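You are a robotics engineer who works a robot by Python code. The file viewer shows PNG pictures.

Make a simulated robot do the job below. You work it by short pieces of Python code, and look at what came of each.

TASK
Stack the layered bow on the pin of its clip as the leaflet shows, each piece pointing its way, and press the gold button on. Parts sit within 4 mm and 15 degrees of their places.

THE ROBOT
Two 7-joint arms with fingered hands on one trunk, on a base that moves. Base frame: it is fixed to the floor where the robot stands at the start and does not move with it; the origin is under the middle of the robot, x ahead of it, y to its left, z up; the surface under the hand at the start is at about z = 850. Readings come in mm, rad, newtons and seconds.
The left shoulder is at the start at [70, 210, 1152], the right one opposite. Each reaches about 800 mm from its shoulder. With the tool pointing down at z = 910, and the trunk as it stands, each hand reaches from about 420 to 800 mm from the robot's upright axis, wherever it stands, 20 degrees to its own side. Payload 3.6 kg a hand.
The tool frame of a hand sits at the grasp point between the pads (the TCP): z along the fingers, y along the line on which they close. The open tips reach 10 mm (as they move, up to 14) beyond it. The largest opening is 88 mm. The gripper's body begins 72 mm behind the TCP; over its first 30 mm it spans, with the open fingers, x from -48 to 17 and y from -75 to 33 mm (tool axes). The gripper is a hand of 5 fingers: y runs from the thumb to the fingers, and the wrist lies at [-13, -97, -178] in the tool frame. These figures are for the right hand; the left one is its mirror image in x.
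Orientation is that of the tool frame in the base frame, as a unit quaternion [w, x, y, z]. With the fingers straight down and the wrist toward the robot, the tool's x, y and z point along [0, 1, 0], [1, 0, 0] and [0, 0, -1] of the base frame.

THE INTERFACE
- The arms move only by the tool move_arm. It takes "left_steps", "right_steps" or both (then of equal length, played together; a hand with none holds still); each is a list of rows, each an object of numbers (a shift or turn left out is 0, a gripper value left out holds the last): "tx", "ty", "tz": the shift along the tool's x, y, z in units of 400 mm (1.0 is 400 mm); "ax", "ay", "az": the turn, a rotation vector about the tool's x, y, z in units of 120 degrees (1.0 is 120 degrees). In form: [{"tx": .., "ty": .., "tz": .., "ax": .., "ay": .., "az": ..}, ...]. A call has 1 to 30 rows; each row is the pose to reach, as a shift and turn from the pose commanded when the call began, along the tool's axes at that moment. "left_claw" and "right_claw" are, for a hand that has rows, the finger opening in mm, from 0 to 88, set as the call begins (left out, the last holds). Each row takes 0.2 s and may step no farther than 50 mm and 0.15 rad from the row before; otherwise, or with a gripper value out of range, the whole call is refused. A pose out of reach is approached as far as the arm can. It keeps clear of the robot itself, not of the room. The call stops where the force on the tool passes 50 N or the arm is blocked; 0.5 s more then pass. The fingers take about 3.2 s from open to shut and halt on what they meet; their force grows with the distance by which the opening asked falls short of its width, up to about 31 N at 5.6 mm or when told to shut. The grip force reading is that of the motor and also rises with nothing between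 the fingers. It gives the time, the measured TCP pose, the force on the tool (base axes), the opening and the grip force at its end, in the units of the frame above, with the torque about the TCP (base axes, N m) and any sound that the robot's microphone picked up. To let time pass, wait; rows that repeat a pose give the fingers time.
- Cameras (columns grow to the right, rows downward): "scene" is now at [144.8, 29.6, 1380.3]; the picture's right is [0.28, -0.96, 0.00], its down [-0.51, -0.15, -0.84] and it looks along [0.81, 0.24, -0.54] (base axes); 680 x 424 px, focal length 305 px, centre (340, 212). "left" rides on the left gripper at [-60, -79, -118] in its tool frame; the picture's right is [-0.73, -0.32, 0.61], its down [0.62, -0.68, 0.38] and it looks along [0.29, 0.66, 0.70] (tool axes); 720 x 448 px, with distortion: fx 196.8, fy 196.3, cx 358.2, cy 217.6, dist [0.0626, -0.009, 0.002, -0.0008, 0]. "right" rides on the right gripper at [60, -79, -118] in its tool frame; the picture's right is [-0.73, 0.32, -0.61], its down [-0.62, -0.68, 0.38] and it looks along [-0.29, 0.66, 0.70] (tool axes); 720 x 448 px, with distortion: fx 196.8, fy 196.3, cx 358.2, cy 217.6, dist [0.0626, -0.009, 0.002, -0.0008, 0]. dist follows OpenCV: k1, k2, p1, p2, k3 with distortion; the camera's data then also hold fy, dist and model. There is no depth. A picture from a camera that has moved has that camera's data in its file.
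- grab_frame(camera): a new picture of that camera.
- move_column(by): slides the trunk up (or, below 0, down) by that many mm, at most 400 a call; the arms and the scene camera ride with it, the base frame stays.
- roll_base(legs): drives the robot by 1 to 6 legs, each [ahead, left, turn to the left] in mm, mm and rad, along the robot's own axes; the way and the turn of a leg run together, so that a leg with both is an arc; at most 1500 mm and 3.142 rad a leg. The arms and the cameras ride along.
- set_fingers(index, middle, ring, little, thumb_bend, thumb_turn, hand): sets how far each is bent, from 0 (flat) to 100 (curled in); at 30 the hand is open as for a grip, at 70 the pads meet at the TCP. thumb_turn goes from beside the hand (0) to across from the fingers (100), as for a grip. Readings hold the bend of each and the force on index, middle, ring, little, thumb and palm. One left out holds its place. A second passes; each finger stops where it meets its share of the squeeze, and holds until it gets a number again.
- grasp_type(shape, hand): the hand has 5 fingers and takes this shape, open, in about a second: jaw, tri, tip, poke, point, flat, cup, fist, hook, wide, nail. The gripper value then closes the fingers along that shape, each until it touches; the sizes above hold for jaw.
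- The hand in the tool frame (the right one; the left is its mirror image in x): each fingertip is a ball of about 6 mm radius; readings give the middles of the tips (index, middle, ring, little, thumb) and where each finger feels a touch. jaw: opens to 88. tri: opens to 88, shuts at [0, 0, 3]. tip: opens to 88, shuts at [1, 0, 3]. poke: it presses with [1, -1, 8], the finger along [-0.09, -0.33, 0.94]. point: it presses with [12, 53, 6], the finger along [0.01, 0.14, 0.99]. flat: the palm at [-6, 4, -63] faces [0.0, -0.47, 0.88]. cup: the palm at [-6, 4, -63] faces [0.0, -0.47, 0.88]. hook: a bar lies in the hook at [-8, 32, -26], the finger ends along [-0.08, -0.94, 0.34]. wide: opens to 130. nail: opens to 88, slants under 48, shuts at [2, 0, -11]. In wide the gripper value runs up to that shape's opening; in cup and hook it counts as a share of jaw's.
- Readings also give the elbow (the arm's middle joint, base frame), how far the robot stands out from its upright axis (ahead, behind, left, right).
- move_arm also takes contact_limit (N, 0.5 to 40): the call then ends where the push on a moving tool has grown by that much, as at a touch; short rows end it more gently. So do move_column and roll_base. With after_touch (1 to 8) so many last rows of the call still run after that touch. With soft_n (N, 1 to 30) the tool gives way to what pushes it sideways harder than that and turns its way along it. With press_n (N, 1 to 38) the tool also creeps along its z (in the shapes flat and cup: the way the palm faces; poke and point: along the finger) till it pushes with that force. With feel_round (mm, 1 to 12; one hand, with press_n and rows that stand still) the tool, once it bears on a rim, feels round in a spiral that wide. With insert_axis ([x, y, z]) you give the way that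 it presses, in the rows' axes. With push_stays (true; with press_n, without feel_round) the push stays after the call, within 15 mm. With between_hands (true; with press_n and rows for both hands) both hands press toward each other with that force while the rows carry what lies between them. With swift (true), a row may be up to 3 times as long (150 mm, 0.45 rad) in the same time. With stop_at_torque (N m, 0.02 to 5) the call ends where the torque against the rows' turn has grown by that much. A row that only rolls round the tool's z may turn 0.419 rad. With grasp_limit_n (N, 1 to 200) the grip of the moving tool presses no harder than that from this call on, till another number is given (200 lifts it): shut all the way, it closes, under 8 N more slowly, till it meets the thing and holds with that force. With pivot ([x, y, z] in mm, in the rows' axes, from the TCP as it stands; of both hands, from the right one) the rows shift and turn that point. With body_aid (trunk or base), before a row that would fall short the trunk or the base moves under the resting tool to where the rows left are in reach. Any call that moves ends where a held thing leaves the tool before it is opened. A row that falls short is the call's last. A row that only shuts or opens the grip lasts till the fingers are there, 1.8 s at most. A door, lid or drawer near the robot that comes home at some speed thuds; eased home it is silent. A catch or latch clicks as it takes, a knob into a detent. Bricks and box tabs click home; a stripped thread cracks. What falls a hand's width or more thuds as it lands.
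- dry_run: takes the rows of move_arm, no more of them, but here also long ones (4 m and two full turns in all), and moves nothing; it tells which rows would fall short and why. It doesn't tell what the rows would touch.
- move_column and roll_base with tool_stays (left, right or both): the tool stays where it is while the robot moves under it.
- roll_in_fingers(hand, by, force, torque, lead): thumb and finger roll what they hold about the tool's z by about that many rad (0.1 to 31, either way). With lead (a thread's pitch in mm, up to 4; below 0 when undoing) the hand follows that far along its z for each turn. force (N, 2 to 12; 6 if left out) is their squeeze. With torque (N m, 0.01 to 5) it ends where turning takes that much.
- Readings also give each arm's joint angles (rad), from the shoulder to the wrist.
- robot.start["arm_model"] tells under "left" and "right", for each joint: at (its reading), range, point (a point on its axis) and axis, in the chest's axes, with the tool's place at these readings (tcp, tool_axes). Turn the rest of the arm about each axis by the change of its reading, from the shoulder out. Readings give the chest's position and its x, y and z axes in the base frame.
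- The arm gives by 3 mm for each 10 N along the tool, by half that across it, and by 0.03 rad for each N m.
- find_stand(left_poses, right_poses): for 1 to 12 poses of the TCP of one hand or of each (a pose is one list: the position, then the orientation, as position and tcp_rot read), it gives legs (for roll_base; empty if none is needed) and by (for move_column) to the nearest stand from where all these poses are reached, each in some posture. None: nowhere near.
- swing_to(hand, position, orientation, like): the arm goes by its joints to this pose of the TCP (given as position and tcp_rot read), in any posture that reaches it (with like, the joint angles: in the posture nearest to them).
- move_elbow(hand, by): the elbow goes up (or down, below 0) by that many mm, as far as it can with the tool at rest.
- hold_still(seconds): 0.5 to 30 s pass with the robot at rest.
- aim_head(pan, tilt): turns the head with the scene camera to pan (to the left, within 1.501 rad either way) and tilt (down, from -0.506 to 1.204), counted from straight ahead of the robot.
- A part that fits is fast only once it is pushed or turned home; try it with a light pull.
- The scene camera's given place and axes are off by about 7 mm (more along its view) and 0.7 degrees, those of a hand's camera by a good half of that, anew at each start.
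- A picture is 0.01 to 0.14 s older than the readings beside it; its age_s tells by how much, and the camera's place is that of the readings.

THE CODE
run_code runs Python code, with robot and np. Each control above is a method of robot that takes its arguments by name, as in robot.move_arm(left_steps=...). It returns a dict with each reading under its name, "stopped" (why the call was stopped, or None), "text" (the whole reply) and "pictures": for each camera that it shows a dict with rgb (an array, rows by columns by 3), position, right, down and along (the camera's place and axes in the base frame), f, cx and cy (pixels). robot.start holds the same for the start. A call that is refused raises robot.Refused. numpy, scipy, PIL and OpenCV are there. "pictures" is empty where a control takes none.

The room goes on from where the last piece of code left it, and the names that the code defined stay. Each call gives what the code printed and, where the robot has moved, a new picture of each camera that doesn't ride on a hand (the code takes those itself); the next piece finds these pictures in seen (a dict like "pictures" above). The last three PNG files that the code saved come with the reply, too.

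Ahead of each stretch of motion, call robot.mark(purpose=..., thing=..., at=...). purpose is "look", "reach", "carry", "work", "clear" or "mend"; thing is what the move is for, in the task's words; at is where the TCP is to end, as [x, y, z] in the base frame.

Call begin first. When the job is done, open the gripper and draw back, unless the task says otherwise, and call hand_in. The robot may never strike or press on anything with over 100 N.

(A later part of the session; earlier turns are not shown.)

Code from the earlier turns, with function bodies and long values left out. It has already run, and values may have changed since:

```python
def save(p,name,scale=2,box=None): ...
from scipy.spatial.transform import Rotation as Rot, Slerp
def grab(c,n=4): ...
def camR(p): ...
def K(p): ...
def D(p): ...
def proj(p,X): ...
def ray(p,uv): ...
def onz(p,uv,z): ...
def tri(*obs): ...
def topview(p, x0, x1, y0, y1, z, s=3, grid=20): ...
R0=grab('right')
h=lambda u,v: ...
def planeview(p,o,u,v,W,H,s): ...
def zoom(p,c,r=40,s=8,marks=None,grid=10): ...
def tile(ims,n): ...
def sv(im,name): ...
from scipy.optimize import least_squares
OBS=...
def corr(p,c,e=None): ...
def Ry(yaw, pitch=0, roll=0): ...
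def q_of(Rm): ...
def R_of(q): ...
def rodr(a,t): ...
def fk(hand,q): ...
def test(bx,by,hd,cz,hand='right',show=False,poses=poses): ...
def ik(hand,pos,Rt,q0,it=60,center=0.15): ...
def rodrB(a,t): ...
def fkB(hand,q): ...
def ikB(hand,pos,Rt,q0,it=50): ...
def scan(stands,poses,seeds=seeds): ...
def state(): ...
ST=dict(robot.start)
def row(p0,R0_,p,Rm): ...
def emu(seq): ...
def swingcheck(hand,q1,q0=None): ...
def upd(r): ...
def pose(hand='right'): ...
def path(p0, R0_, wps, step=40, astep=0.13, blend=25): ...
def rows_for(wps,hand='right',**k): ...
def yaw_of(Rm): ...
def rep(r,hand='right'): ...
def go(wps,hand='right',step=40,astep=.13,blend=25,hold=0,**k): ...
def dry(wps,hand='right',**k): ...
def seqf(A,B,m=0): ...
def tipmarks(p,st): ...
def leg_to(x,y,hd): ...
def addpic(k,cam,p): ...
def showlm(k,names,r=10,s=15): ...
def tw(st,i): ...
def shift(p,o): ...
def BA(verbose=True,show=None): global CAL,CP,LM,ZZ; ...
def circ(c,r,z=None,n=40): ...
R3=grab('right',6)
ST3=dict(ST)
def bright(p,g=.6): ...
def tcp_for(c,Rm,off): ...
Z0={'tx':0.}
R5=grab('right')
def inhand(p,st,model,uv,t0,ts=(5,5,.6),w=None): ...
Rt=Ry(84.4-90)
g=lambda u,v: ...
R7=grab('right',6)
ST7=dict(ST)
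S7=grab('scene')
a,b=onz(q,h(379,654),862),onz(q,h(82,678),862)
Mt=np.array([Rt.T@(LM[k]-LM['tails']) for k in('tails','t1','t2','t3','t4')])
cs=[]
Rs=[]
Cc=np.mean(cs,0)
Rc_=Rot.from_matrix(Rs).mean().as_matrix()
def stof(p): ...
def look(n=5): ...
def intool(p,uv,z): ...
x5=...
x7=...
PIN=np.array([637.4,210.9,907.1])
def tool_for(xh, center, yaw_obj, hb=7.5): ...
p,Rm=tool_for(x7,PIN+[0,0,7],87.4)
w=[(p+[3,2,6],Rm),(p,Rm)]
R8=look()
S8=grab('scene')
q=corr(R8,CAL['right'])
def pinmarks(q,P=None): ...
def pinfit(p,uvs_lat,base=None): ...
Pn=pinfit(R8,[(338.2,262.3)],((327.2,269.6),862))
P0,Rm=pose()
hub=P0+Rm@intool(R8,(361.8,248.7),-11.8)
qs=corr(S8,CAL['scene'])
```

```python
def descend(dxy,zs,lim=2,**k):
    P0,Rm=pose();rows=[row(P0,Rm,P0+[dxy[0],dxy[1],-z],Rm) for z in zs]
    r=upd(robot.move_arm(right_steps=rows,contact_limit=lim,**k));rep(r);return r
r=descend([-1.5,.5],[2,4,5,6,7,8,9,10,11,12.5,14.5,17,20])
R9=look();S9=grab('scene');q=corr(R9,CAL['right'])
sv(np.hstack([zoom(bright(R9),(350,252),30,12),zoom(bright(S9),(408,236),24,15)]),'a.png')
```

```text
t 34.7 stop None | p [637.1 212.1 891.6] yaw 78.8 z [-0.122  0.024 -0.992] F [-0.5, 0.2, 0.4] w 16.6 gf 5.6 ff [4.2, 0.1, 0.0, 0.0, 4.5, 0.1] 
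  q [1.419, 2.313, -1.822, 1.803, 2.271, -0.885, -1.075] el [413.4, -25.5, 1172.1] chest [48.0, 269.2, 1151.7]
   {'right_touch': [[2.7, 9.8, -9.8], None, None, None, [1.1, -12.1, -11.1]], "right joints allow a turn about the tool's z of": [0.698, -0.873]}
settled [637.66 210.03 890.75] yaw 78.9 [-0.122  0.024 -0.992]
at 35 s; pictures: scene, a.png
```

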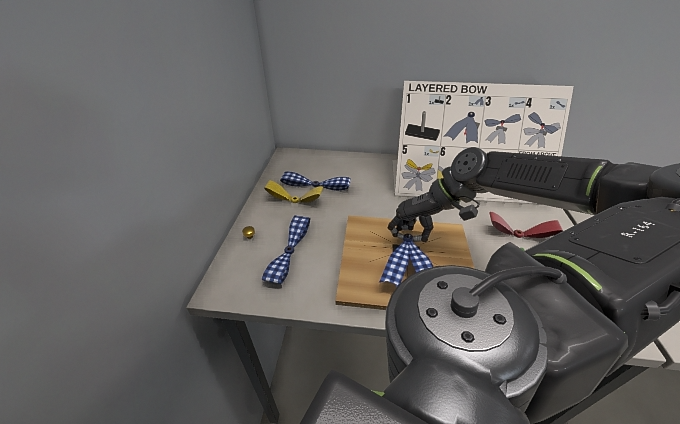

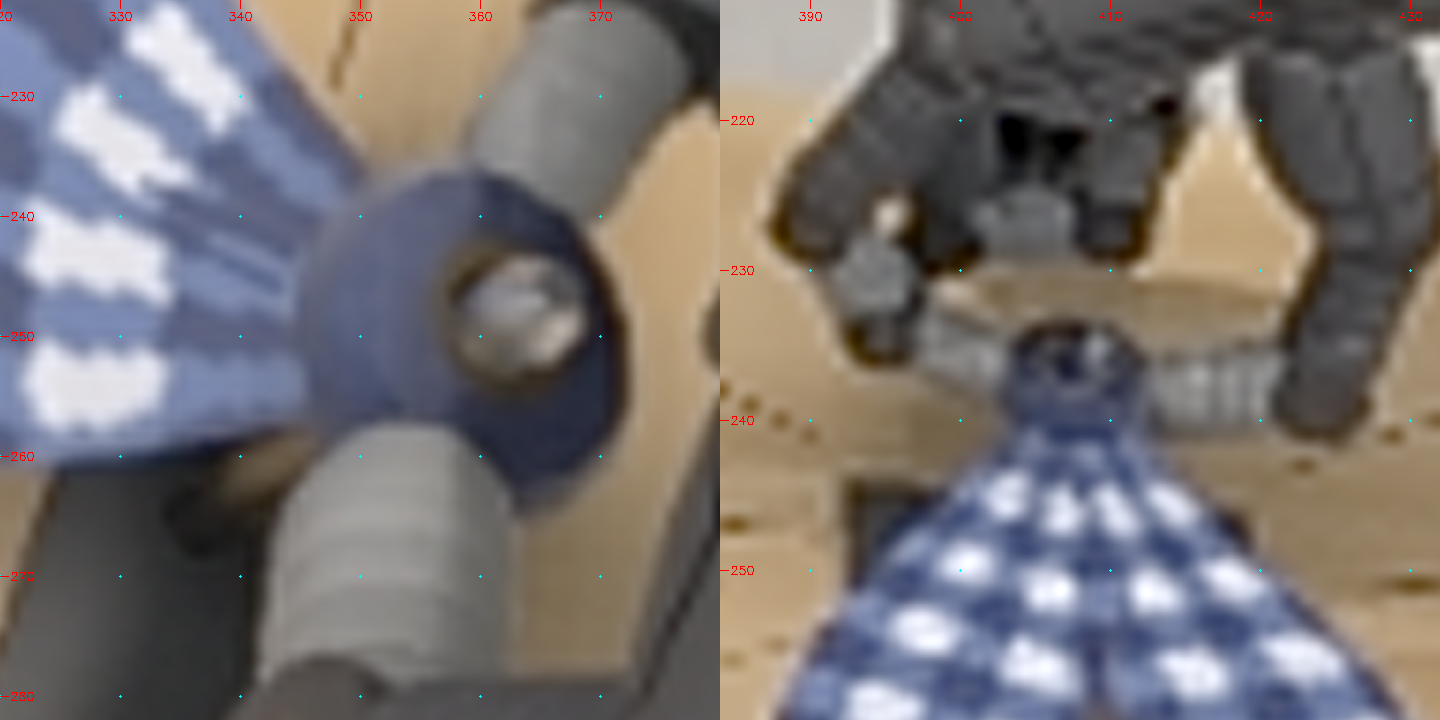

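```python
r=descend([0.2,0],[3,7.5,12,16.5,21,25,28,30,31.5,32.5],lim=2.5)
R10=look();S10=grab('scene');q=corr(R10,CAL['right'])
sv(np.hstack([zoom(bright(R10),(360,245),45,8),zoom(bright(S10),(405,250),36,10)]),'a.png')
sv(topview(q,480,720,100,320,864,s=4),'b.png')
```

```text
t 37.6 stop stopped in row 10 (right hand): the force on the tool changed by as much as was asked; the commanded pose now lies on the row's line, as far along as the tool got | p [636.  209.3 858.4] yaw 78.7 z [-0.124  0.024 -0.992] F [-0.2, 0.4, 1.7] w 16.6 gf 5.1 ff [5.0, 0.1, 0.1, 0.0, 6.2, 0.1] 
  q [1.471, 2.283, -1.932, 1.763, 2.267, -0.836, -1.129] el [418.9, -20.4, 1159.5] chest [47.7, 269.4, 1151.7]
   {'right_touch': [[2.6, 9.0, -10.3], None, None, None, [1.0, -11.7, -9.2]], "right joints allow a turn about the tool's z of": [0.698, -1.047], 'stopped in row 10 (right hand)': "the force on the tool changed by as much as was asked; the commanded pose now lies on the row's line, as far along as the tool got"}
settled [638.09 207.82 858.75] yaw 78.9 [-0.123  0.022 -0.992]
at 38 s; pictures: scene, a.png, b.png
```

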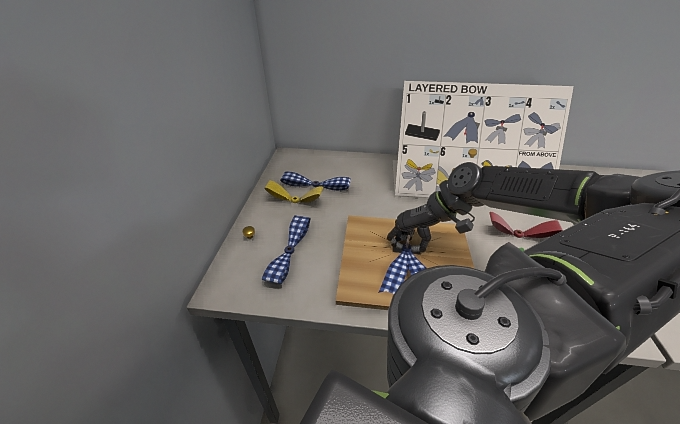

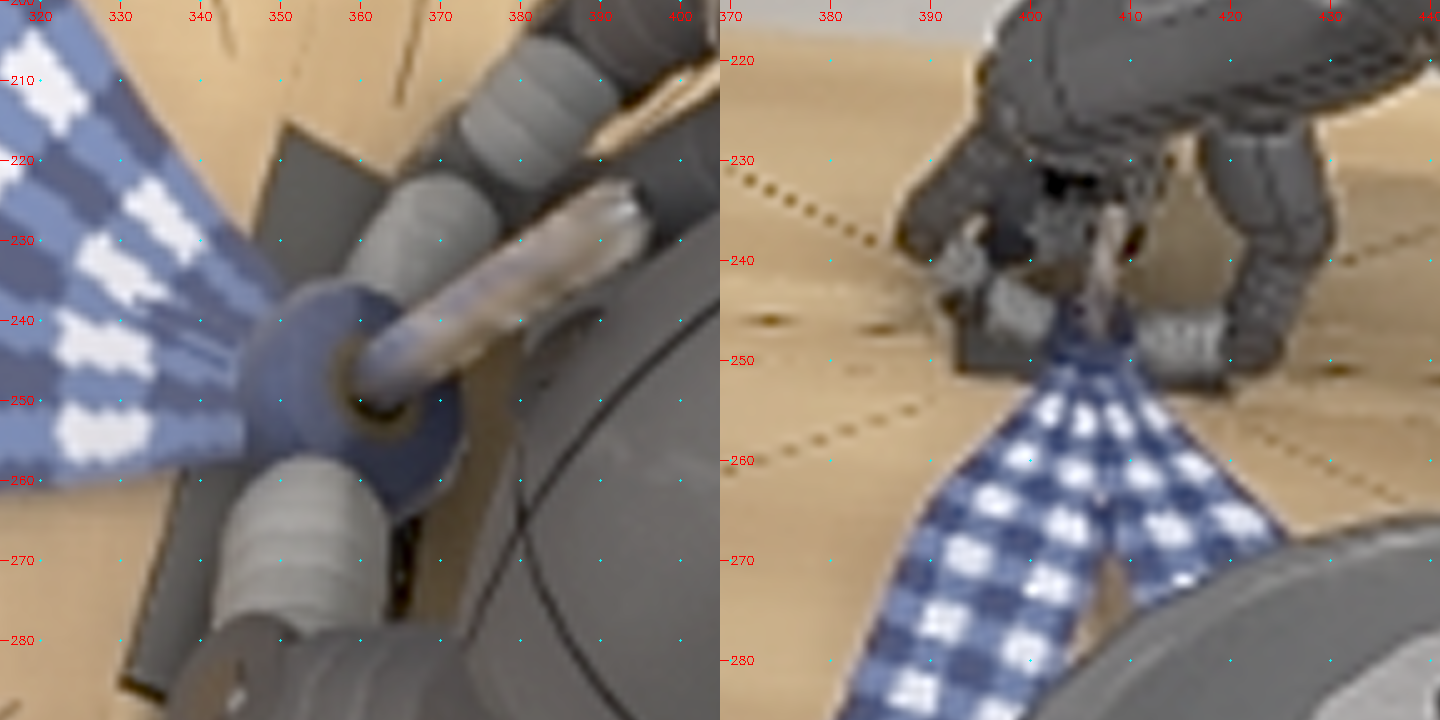

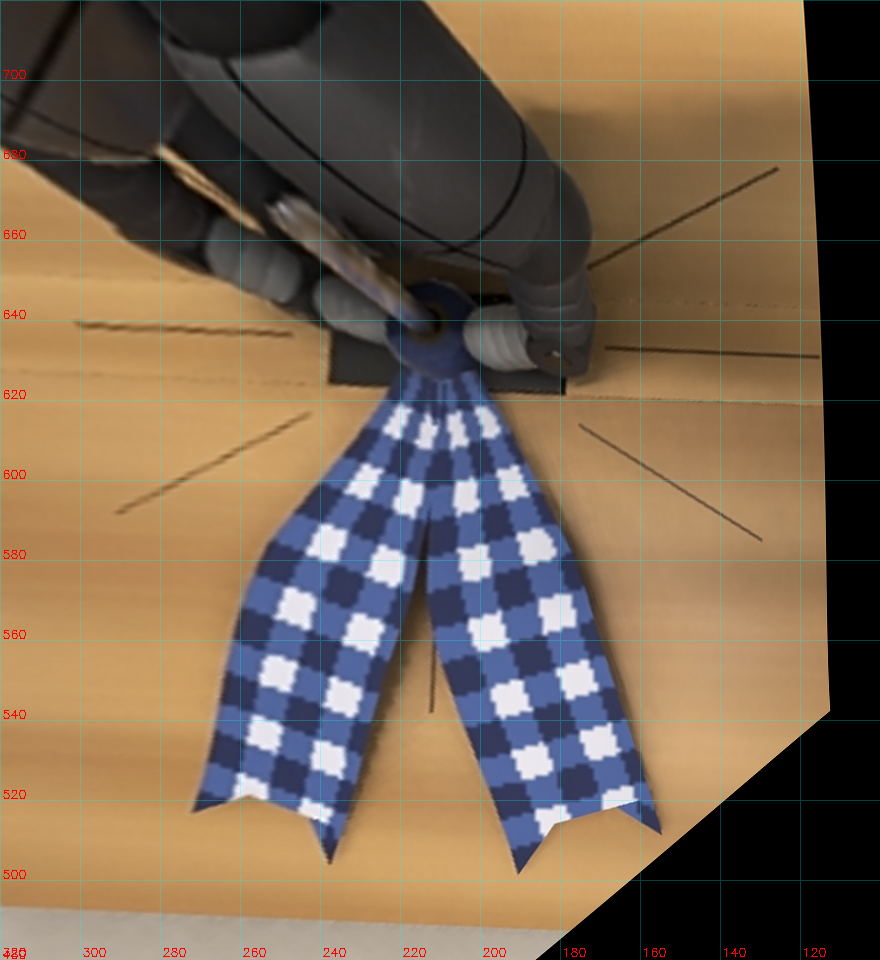

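```python
P0,Rm=pose()
robot.mark(purpose='clear',thing='tails of the bow',at=(P0+[0,0,68]).tolist())
rows=[row(P0,Rm,P0+[0,0,z],Rm) for z in (0,0,0.5,3,10,24,42,58,68)]
r=upd(robot.move_arm(right_steps=rows,right_claw=33));rep(r)
R11=look();q=corr(R11,CAL['right'])
sv(topview(q,480,720,100,320,864,s=4),'b.png')
sv(np.hstack([topview(p,500,750,400,600,882,s=2.5) for p in (CP['S2'],CP['L0'],CP['R7'])]),'a.png')
```

```text
t 41.3 stop None | p [637.7 209.4 926.8] yaw 78.7 z [-0.124  0.024 -0.992] F [-0.3, 0.8, -0.5] w 33.8 gf 0.1 ff [0.0, 0.0, 0.0, 0.0, 0.0, 0.0] 
  q [1.381, 2.346, -1.703, 1.829, 2.276, -0.956, -1.019] el [407.8, -28.6, 1186.4] chest [47.9, 269.2, 1151.7]
   {"right joints allow a turn about the tool's z of": [0.873, -0.873]}
settled [638.11 210.5  927.13] yaw 78.9 [-0.122  0.026 -0.992]
at 41 s; pictures: scene, b.png, a.png
```

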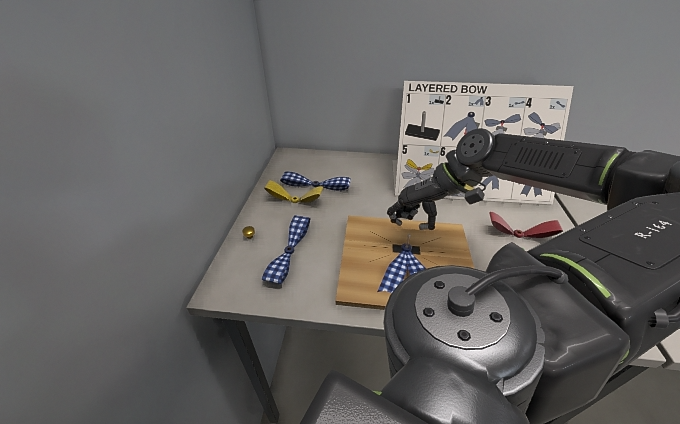

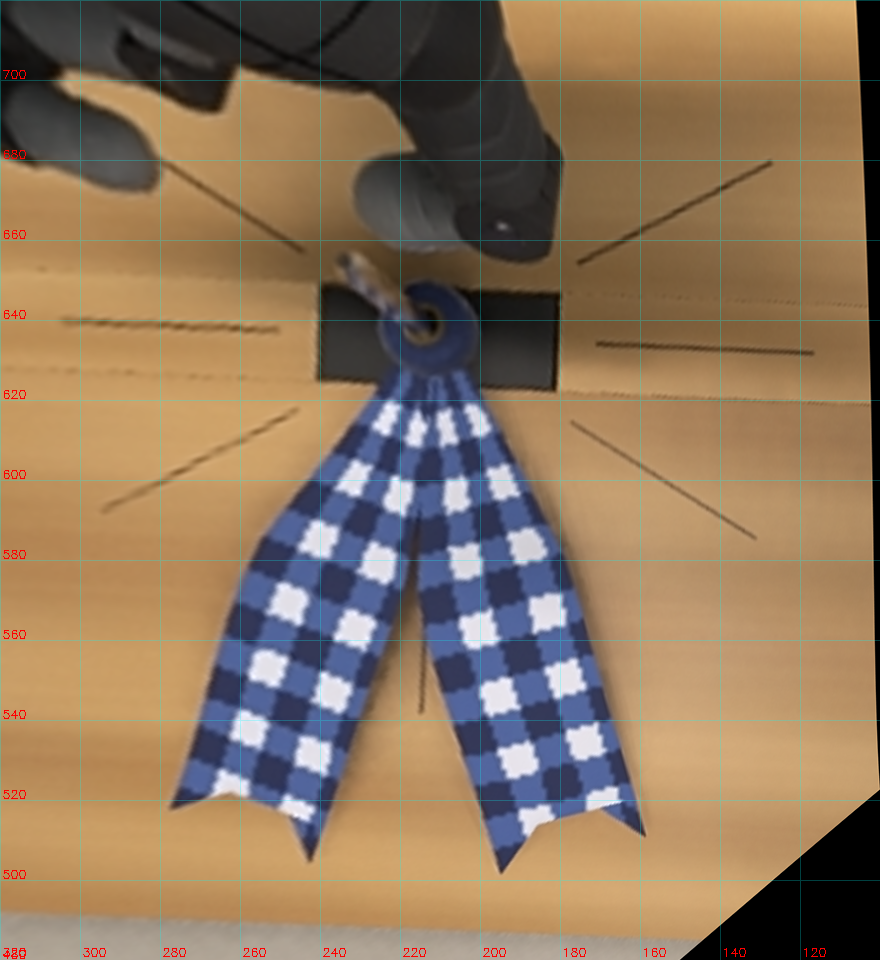

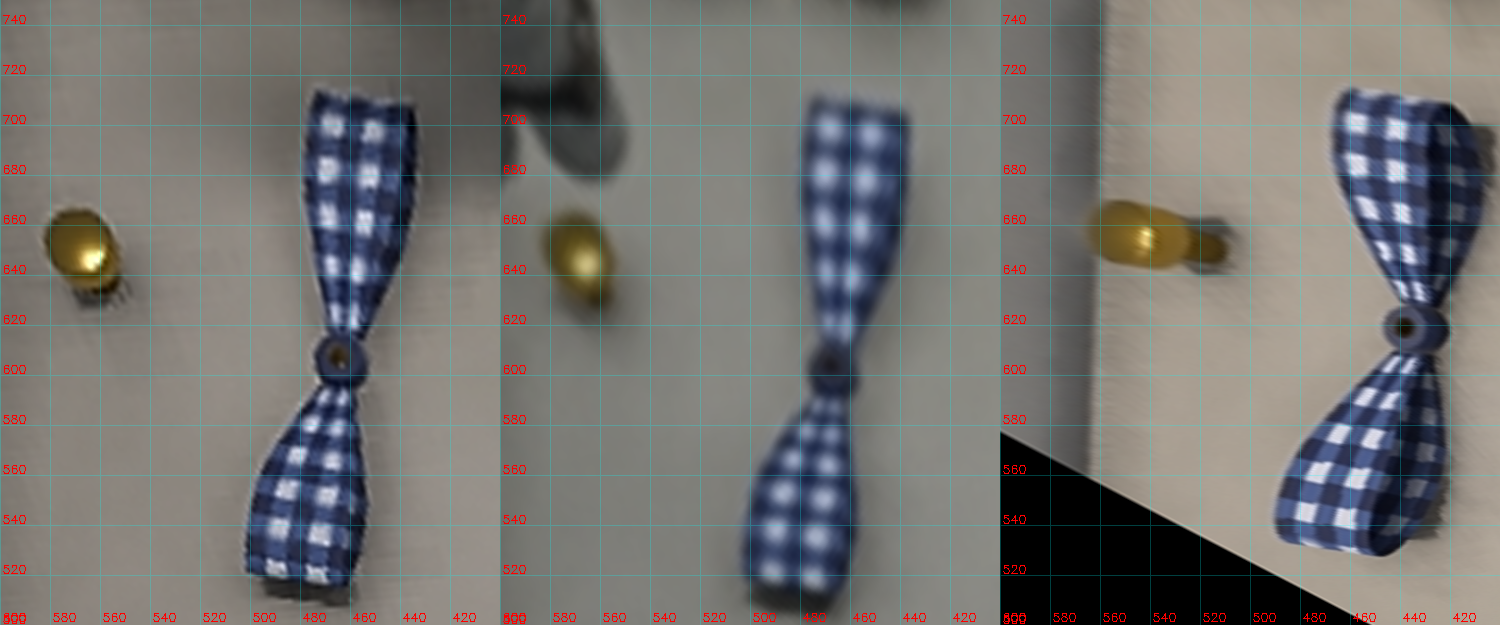

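```python
OFF=np.array([3.0,0.5,0])   # eyelet's middle in the camera-derived tool frame when pinched
c=LM['blue1'];Rm=Ry(82)
robot.mark(purpose='reach',thing='first blue loop piece',at=[float(c[0]),float(c[1]),845])
p=tcp_for([c[0],c[1],880],Rm,OFF)
w=[(p+[0,-25,45],Rm),(p,Rm)];dry(w)
r=go(w,step=40,hold=1)
R12=look();q=corr(R12,CAL['right']);save(bright(R12,.8),'a.png')
sv(zoom(bright(R12),(345,258),30,14,[(proj(q,circ(c,4.8)),(255,0,255))]),'b.png')
```

```text
10 every row is in reach
t 44.3 stop None | p [627.7 470.4 878.2] yaw 81.5 z [ 0.004 -0.002 -1.   ] F [-0.1, 0.5, -0.3] w 33.8 gf 0.0 ff [0.0, 0.0, 0.1, 0.1, 0.0, 0.0] 
  q [1.009, 1.702, -1.375, 1.922, 1.55, -0.564, -0.07] el [545.5, 109.6, 1161.2] chest [48.2, 269.0, 1151.3]
   {"right joints allow a turn about the tool's z of": [0.0, -1.222]}
settled [628.03 471.23 877.05] yaw 81.7 [ 0.005 -0.004 -1.   ]
at 44 s; pictures: scene, a.png, b.png
```

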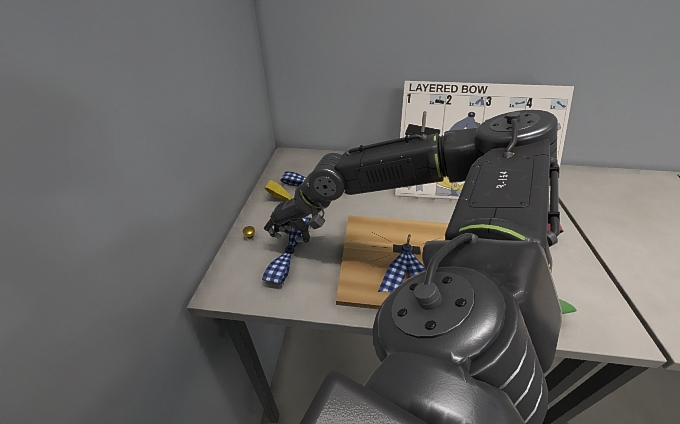

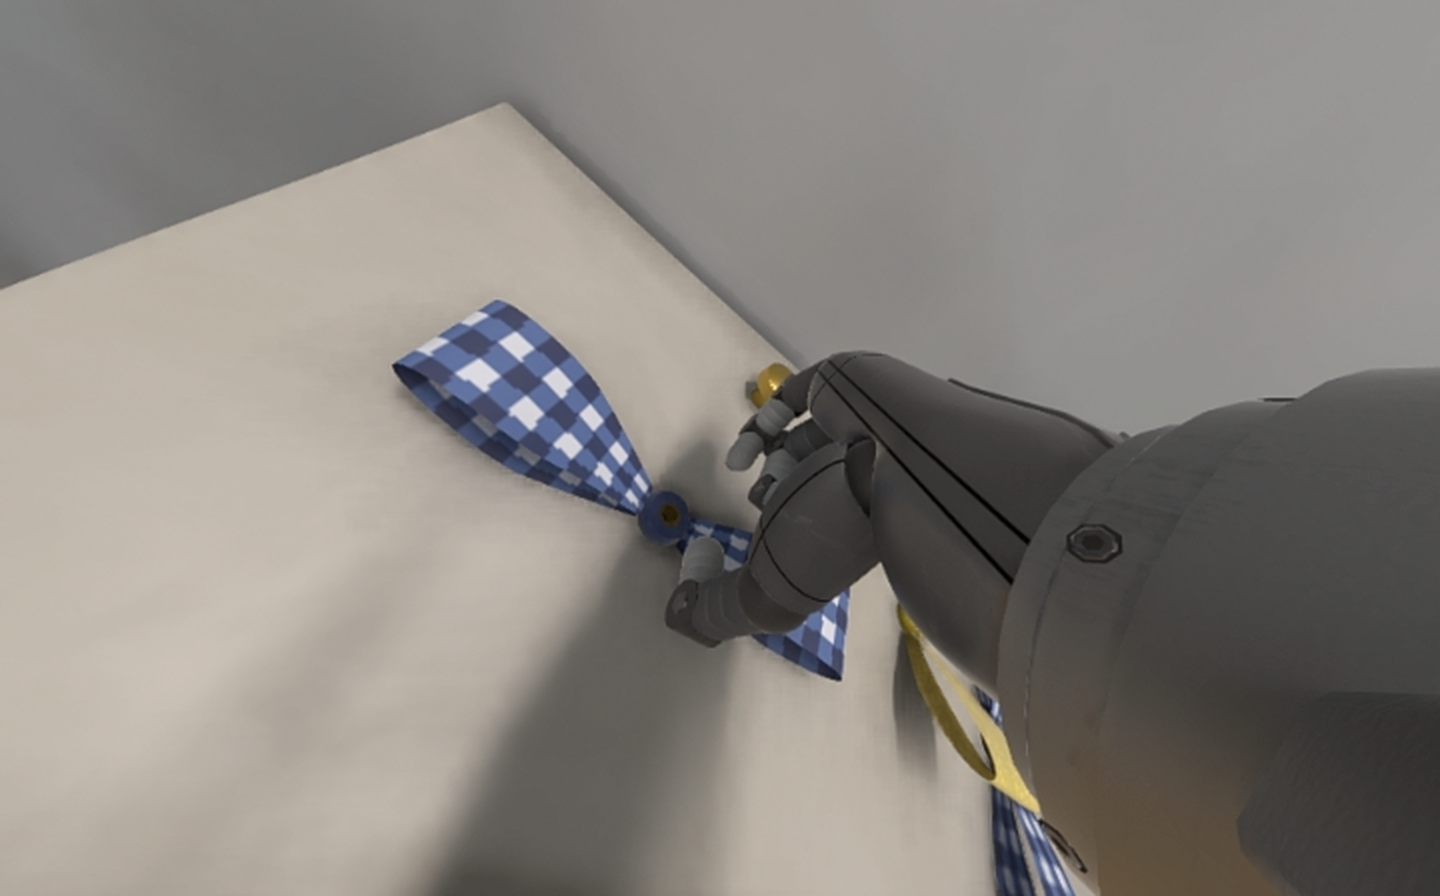

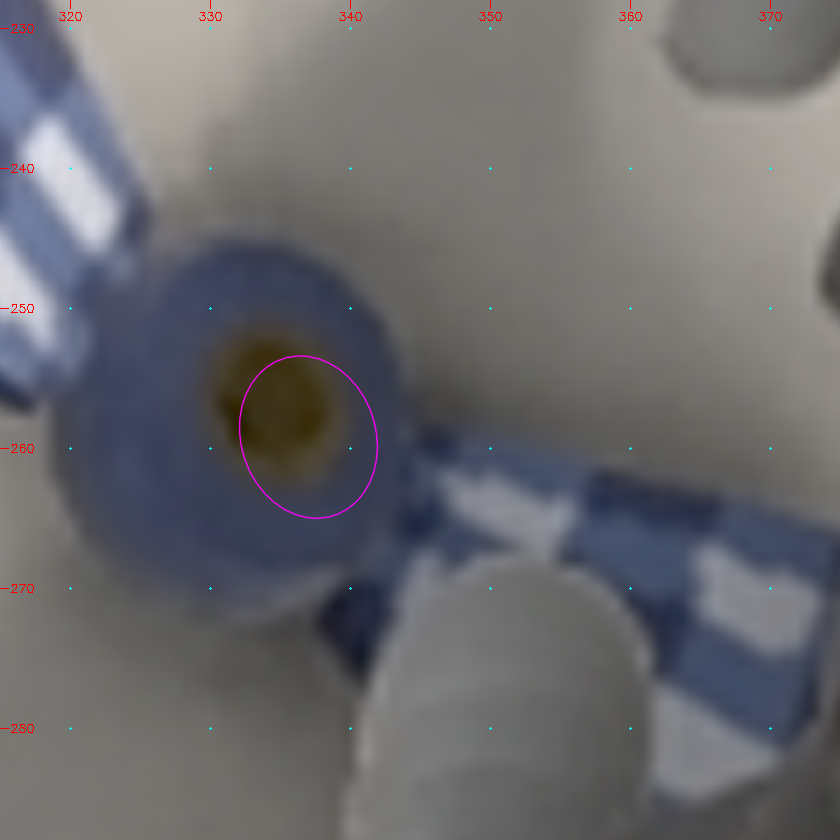

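```python
c=onz(q,(334.6,257.0),857.5);print(c)
Rm=Ry(81);p=tcp_for([c[0],c[1],849],Rm,OFF)
r=go([(p+[0,0,14],Rm),(p,Rm)],step=14,blend=5,hold=1)
R13=look();q=corr(R13,CAL['right'])
sv(zoom(bright(R13),(358,250),30,14,[(np.array([362.6,248.8]),(255,0,255))]),'b.png');save(bright(R13,.8),'a.png')
```

```text
[620.56154192 472.37556447 857.5       ]
t 45.6 stop None | p [622.4 470.4 849.6] yaw 81.1 z [-0.008  0.003 -1.   ] F [0.7, 0.2, 0.3] w 33.8 gf 0.0 ff [0.0, 0.1, 0.0, 0.1, 0.0, 0.1] 
  q [0.965, 1.674, -1.417, 1.908, 1.499, -0.478, -0.028] el [549.9, 119.7, 1157.4] chest [48.3, 269.0, 1151.3]
   {"right joints allow a turn about the tool's z of": [0.0, 0.0]}
settled [623.29 470.53 851.29] yaw 81.1 [-0.006  0.004 -1.   ]
at 46 s; pictures: scene, b.png, a.png
```

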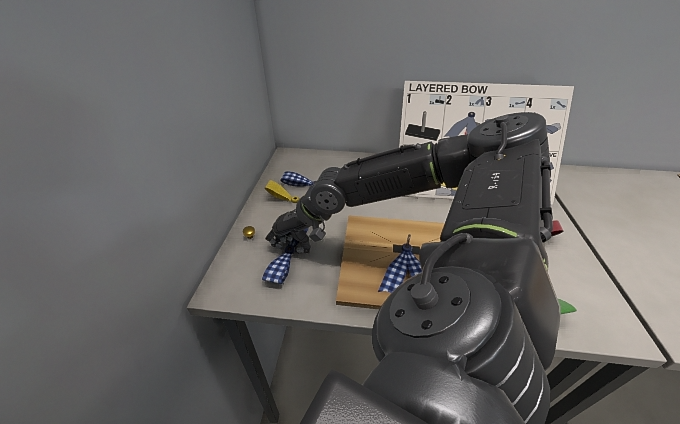

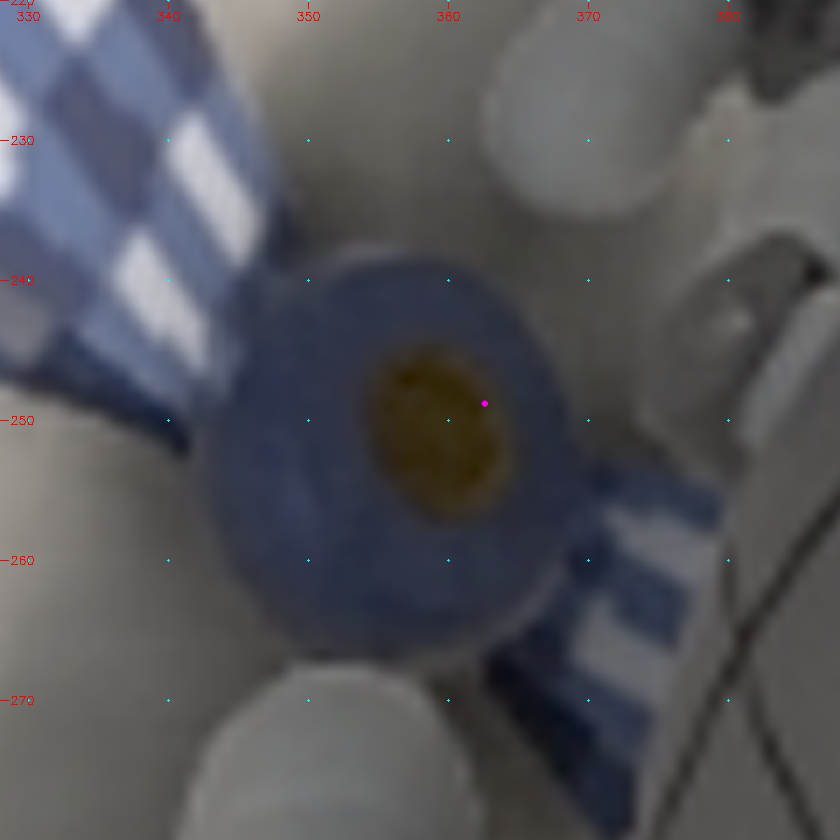

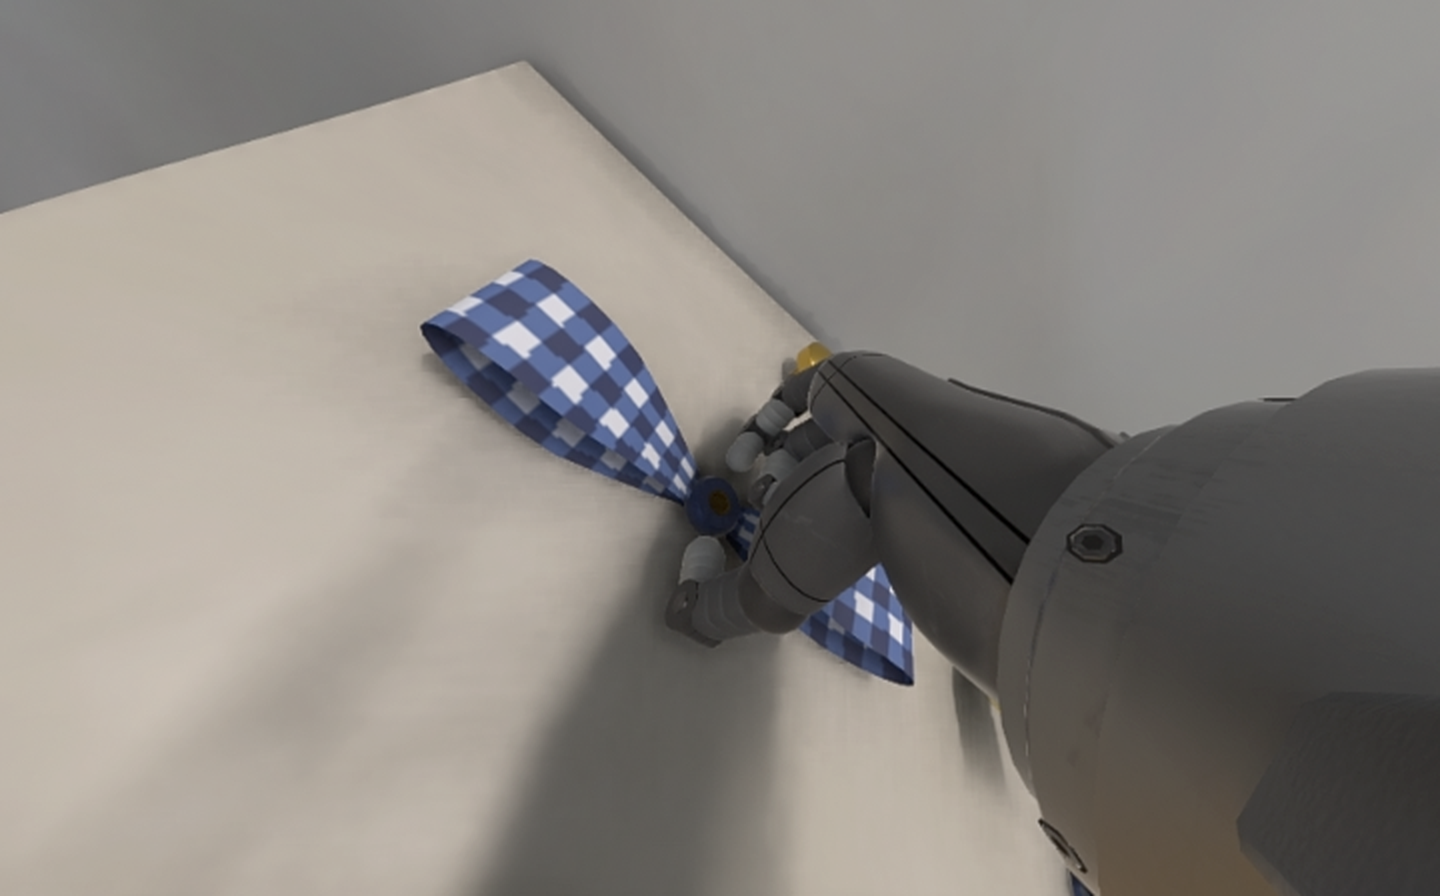

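```python
def pinch():
    r=upd(robot.move_arm(right_steps=[Z0]*5,press_n=3));rep(r)
    Ra=look(3)
    r=upd(robot.move_arm(right_steps=[Z0]*2,right_claw=0,grasp_limit_n=5,press_n=3));rep(r);print(r['right_fingertips'])
    Rb=look()
    sv(np.hstack([zoom(bright(p),(358,250),25,14,[(np.array([362.6,248.8]),(255,0,255))]) for p in (Ra,Rb)]),'b.png');save(bright(Rb,.8),'a.png')
    return Ra,Rb
R14,R15=pinch()
```

```text
t 47.1 stop None | p [621.6 470.3 845. ] yaw 81.1 z [-0.006  0.004 -1.   ] F [0.2, -0.3, 0.0] w 33.8 gf 0.0 ff [0.5, 0.1, 0.0, 0.0, 0.0, 0.0] 
  q [0.956, 1.667, -1.426, 1.899, 1.491, -0.463, -0.024] el [548.8, 117.4, 1156.3] chest [48.2, 269.0, 1151.3]
   {'left_mean force': [0.19, -0.08, 0.29], 'right_mean force': [0.4, -0.07, 0.15], 'right_touch': [[4.0, 20.3, -4.5], None, None, None, None], "right joints allow a turn about the tool's z of": [0.0, 0.0]}
settled [623.2  470.31 845.31] yaw 81.1 [-0.004  0.004 -1.   ]
t 49.1 stop None | p [621.2 470.3 844.6] yaw 81.1 z [-0.006  0.006 -1.   ] F [0.5, -0.5, 3.4] w 18.0 gf 5.3 ff [6.5, 0.0, 0.0, 0.1, 5.0, 0.1] 
  q [0.955, 1.665, -1.426, 1.899, 1.487, -0.459, -0.021] el [547.1, 119.4, 1156.2] chest [47.9, 268.7, 1151.3]
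   {'left_mean force': [0.17, -0.06, 0.13], 'right_mean force': [1.2, 0.06, 3.28], 'right_touch': [[1.6, 9.6, -7.1], None, None, None, [1.4, -12.4, -11.2]], "right joints allow a turn about the tool's z of": [0.0, 0.0]}
[[3.7, 14.0, -11.3], [-6.9, -3.9, -47.6], [-21.1, -5.7, -51.5], [-31.4, -6.0, -56.9], [2.0, -16.3, -12.0]]
settled [623.19 470.07 844.86] yaw 81.0 [-0.003  0.006 -1.   ]
at 49 s; pictures: scene, b.png, a.png
```

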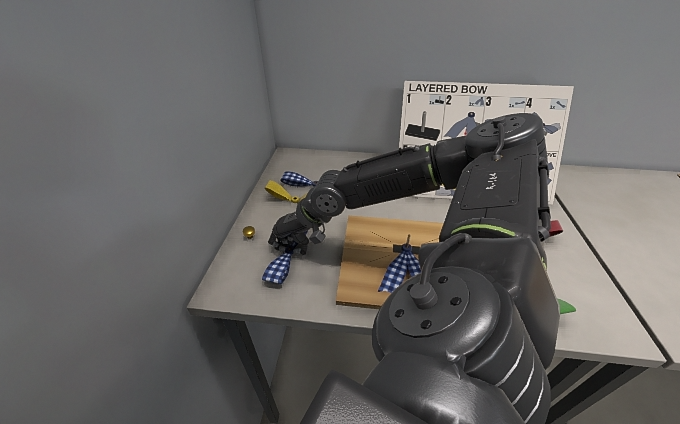

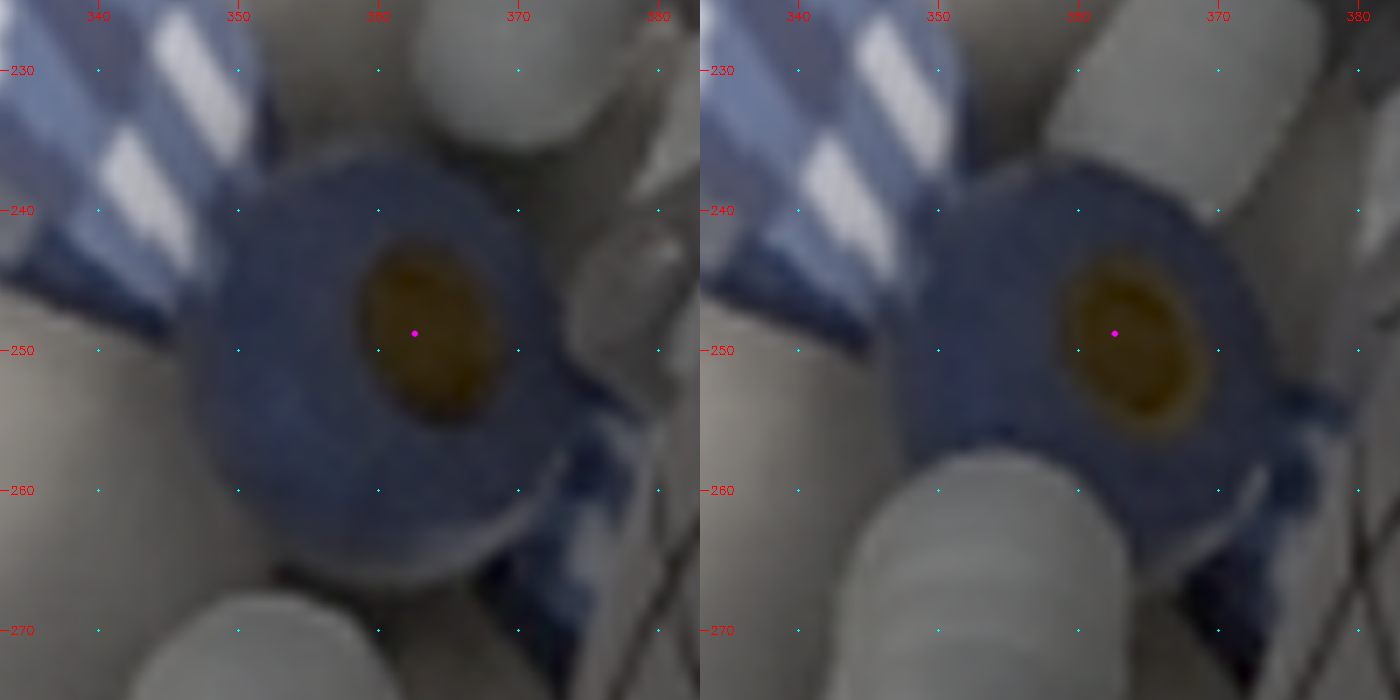

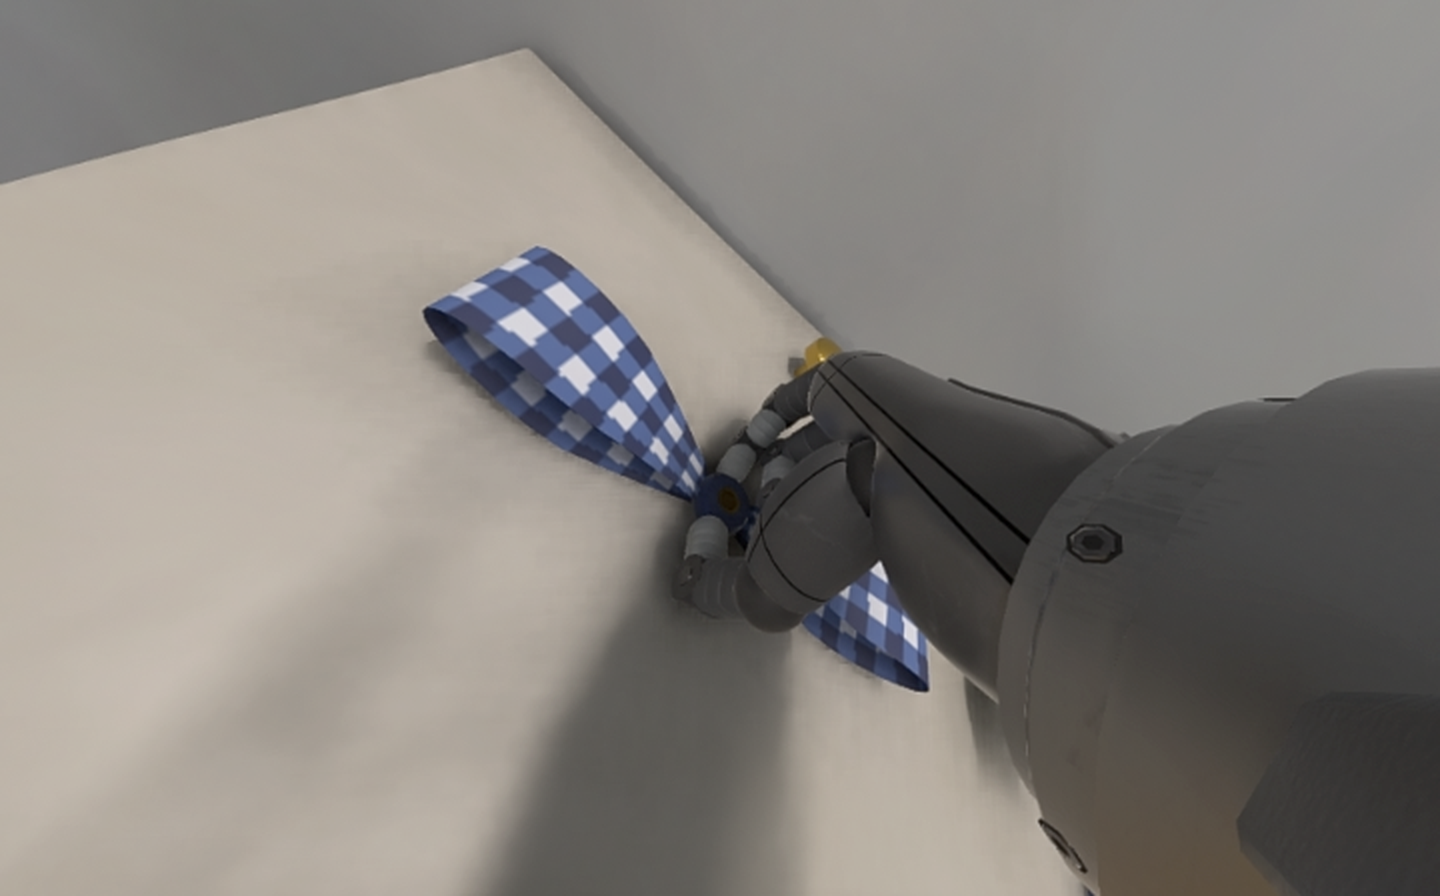

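```python
q12=corr(R12,CAL['right']);q15=corr(R15,CAL['right'])
P15,Rm15=pose()
for z in (870,875,880):
    print(z,[(Rm15.T@(onz(q15,uv,z)-onz(q15,(364.1,249.6),857.5))).round(1) for uv in (h(422,312),h(540,246),h(928,692))])
def liftcarry(p,Rm,ztr,step=38,dryonly=False,extra=[]):
    P0,R0_=pose();pre=[(P0+[0,0,z],R0_) for z in (5,13,22)]
    d=p-P0;d[2]=0;d/=np.linalg.norm(d)
    a=P0+d*12;a[2]=ztr;b=p-d*25;b[2]=ztr
    pts=pre+path(pre[-1][0],R0_,[(a,R0_),(b,Rm),(p,Rm)],step=step,astep=.13,blend=22)+[(p,Rm)]
    rows=[row(P0,R0_,x,y) for x,y in pts]
    t=robot.dry_run(right_steps=rows+[row(P0,R0_,x,y) for x,y in [(p-[0,0,50],Rm)]+extra])['text'].split('\n')[0];print(len(rows),t)
    if dryonly or 'every row' not in t: return None
    r=upd(robot.move_arm(right_steps=rows));rep(r);return r
xh=np.r_[intool(R15,(364.1,249.6),-12.4),0,0,np.radians(-1)];print(xh)
p,Rm=tool_for(xh,PIN+[0,0,9],27.4)
robot.mark(purpose='carry',thing='first blue loop piece',at=[float(p[0]),float(p[1]),867])
r=liftcarry(p,Rm,930,extra=[(p+[0,0,20],Rm),([885,446,900],Ry(-2)),([885,446,842],Ry(-2)),([870,440,930],Ry(-2)),([636,208,925],Ry(-33))])
if r:
    R16=look();S16=grab('scene');q=corr(R16,CAL['right']);save(bright(R16,.8),'a.png')
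    sv(np.hstack([zoom(bright(R16),(345,257),30,14,pinmarks(q)),zoom(bright(S16),(408,232),20,21)]),'b.png')
```

```text
870 [array([ 97.6, -21.5, -12.2]), array([ 97.3,  21. , -12. ]), array([-98. , -20.6, -13. ])]
875 [array([ 95.5, -24.7, -17.2]), array([ 95.3,  15.5, -17. ]), array([-89.4, -23.8, -18. ])]
880 [array([ 93.4, -27.9, -22.2]), array([ 93.2,  10. , -22. ]), array([-80.8, -27. , -23. ])]
[  2.19067883   0.65506494 -12.4          0.           0.          -0.01745329]
16 every row is in reach
t 53.5 stop None | p [636.4 209.1 910.8] yaw 26.6 z [ 0.    -0.007 -1.   ] F [-0.5, 0.2, -0.1] w 16.5 gf 2.8 ff [4.1, 0.0, 0.0, 0.1, 4.0, 0.1] 
  q [1.162, 2.454, -1.724, 2.26, 0.99, -0.536, 0.881] el [382.7, -29.7, 1234.6] chest [47.8, 269.3, 1151.0]
   {'right_touch': [[0.3, 9.5, -9.5], None, None, None, [-0.4, -12.4, -11.1]], "right joints allow a turn about the tool's z of": [3.142, -0.175]}
settled [637.85 208.46 911.58] yaw 26.5 [ 0.002 -0.009 -1.   ]
at 54 s; pictures: scene, a.png, b.png
```

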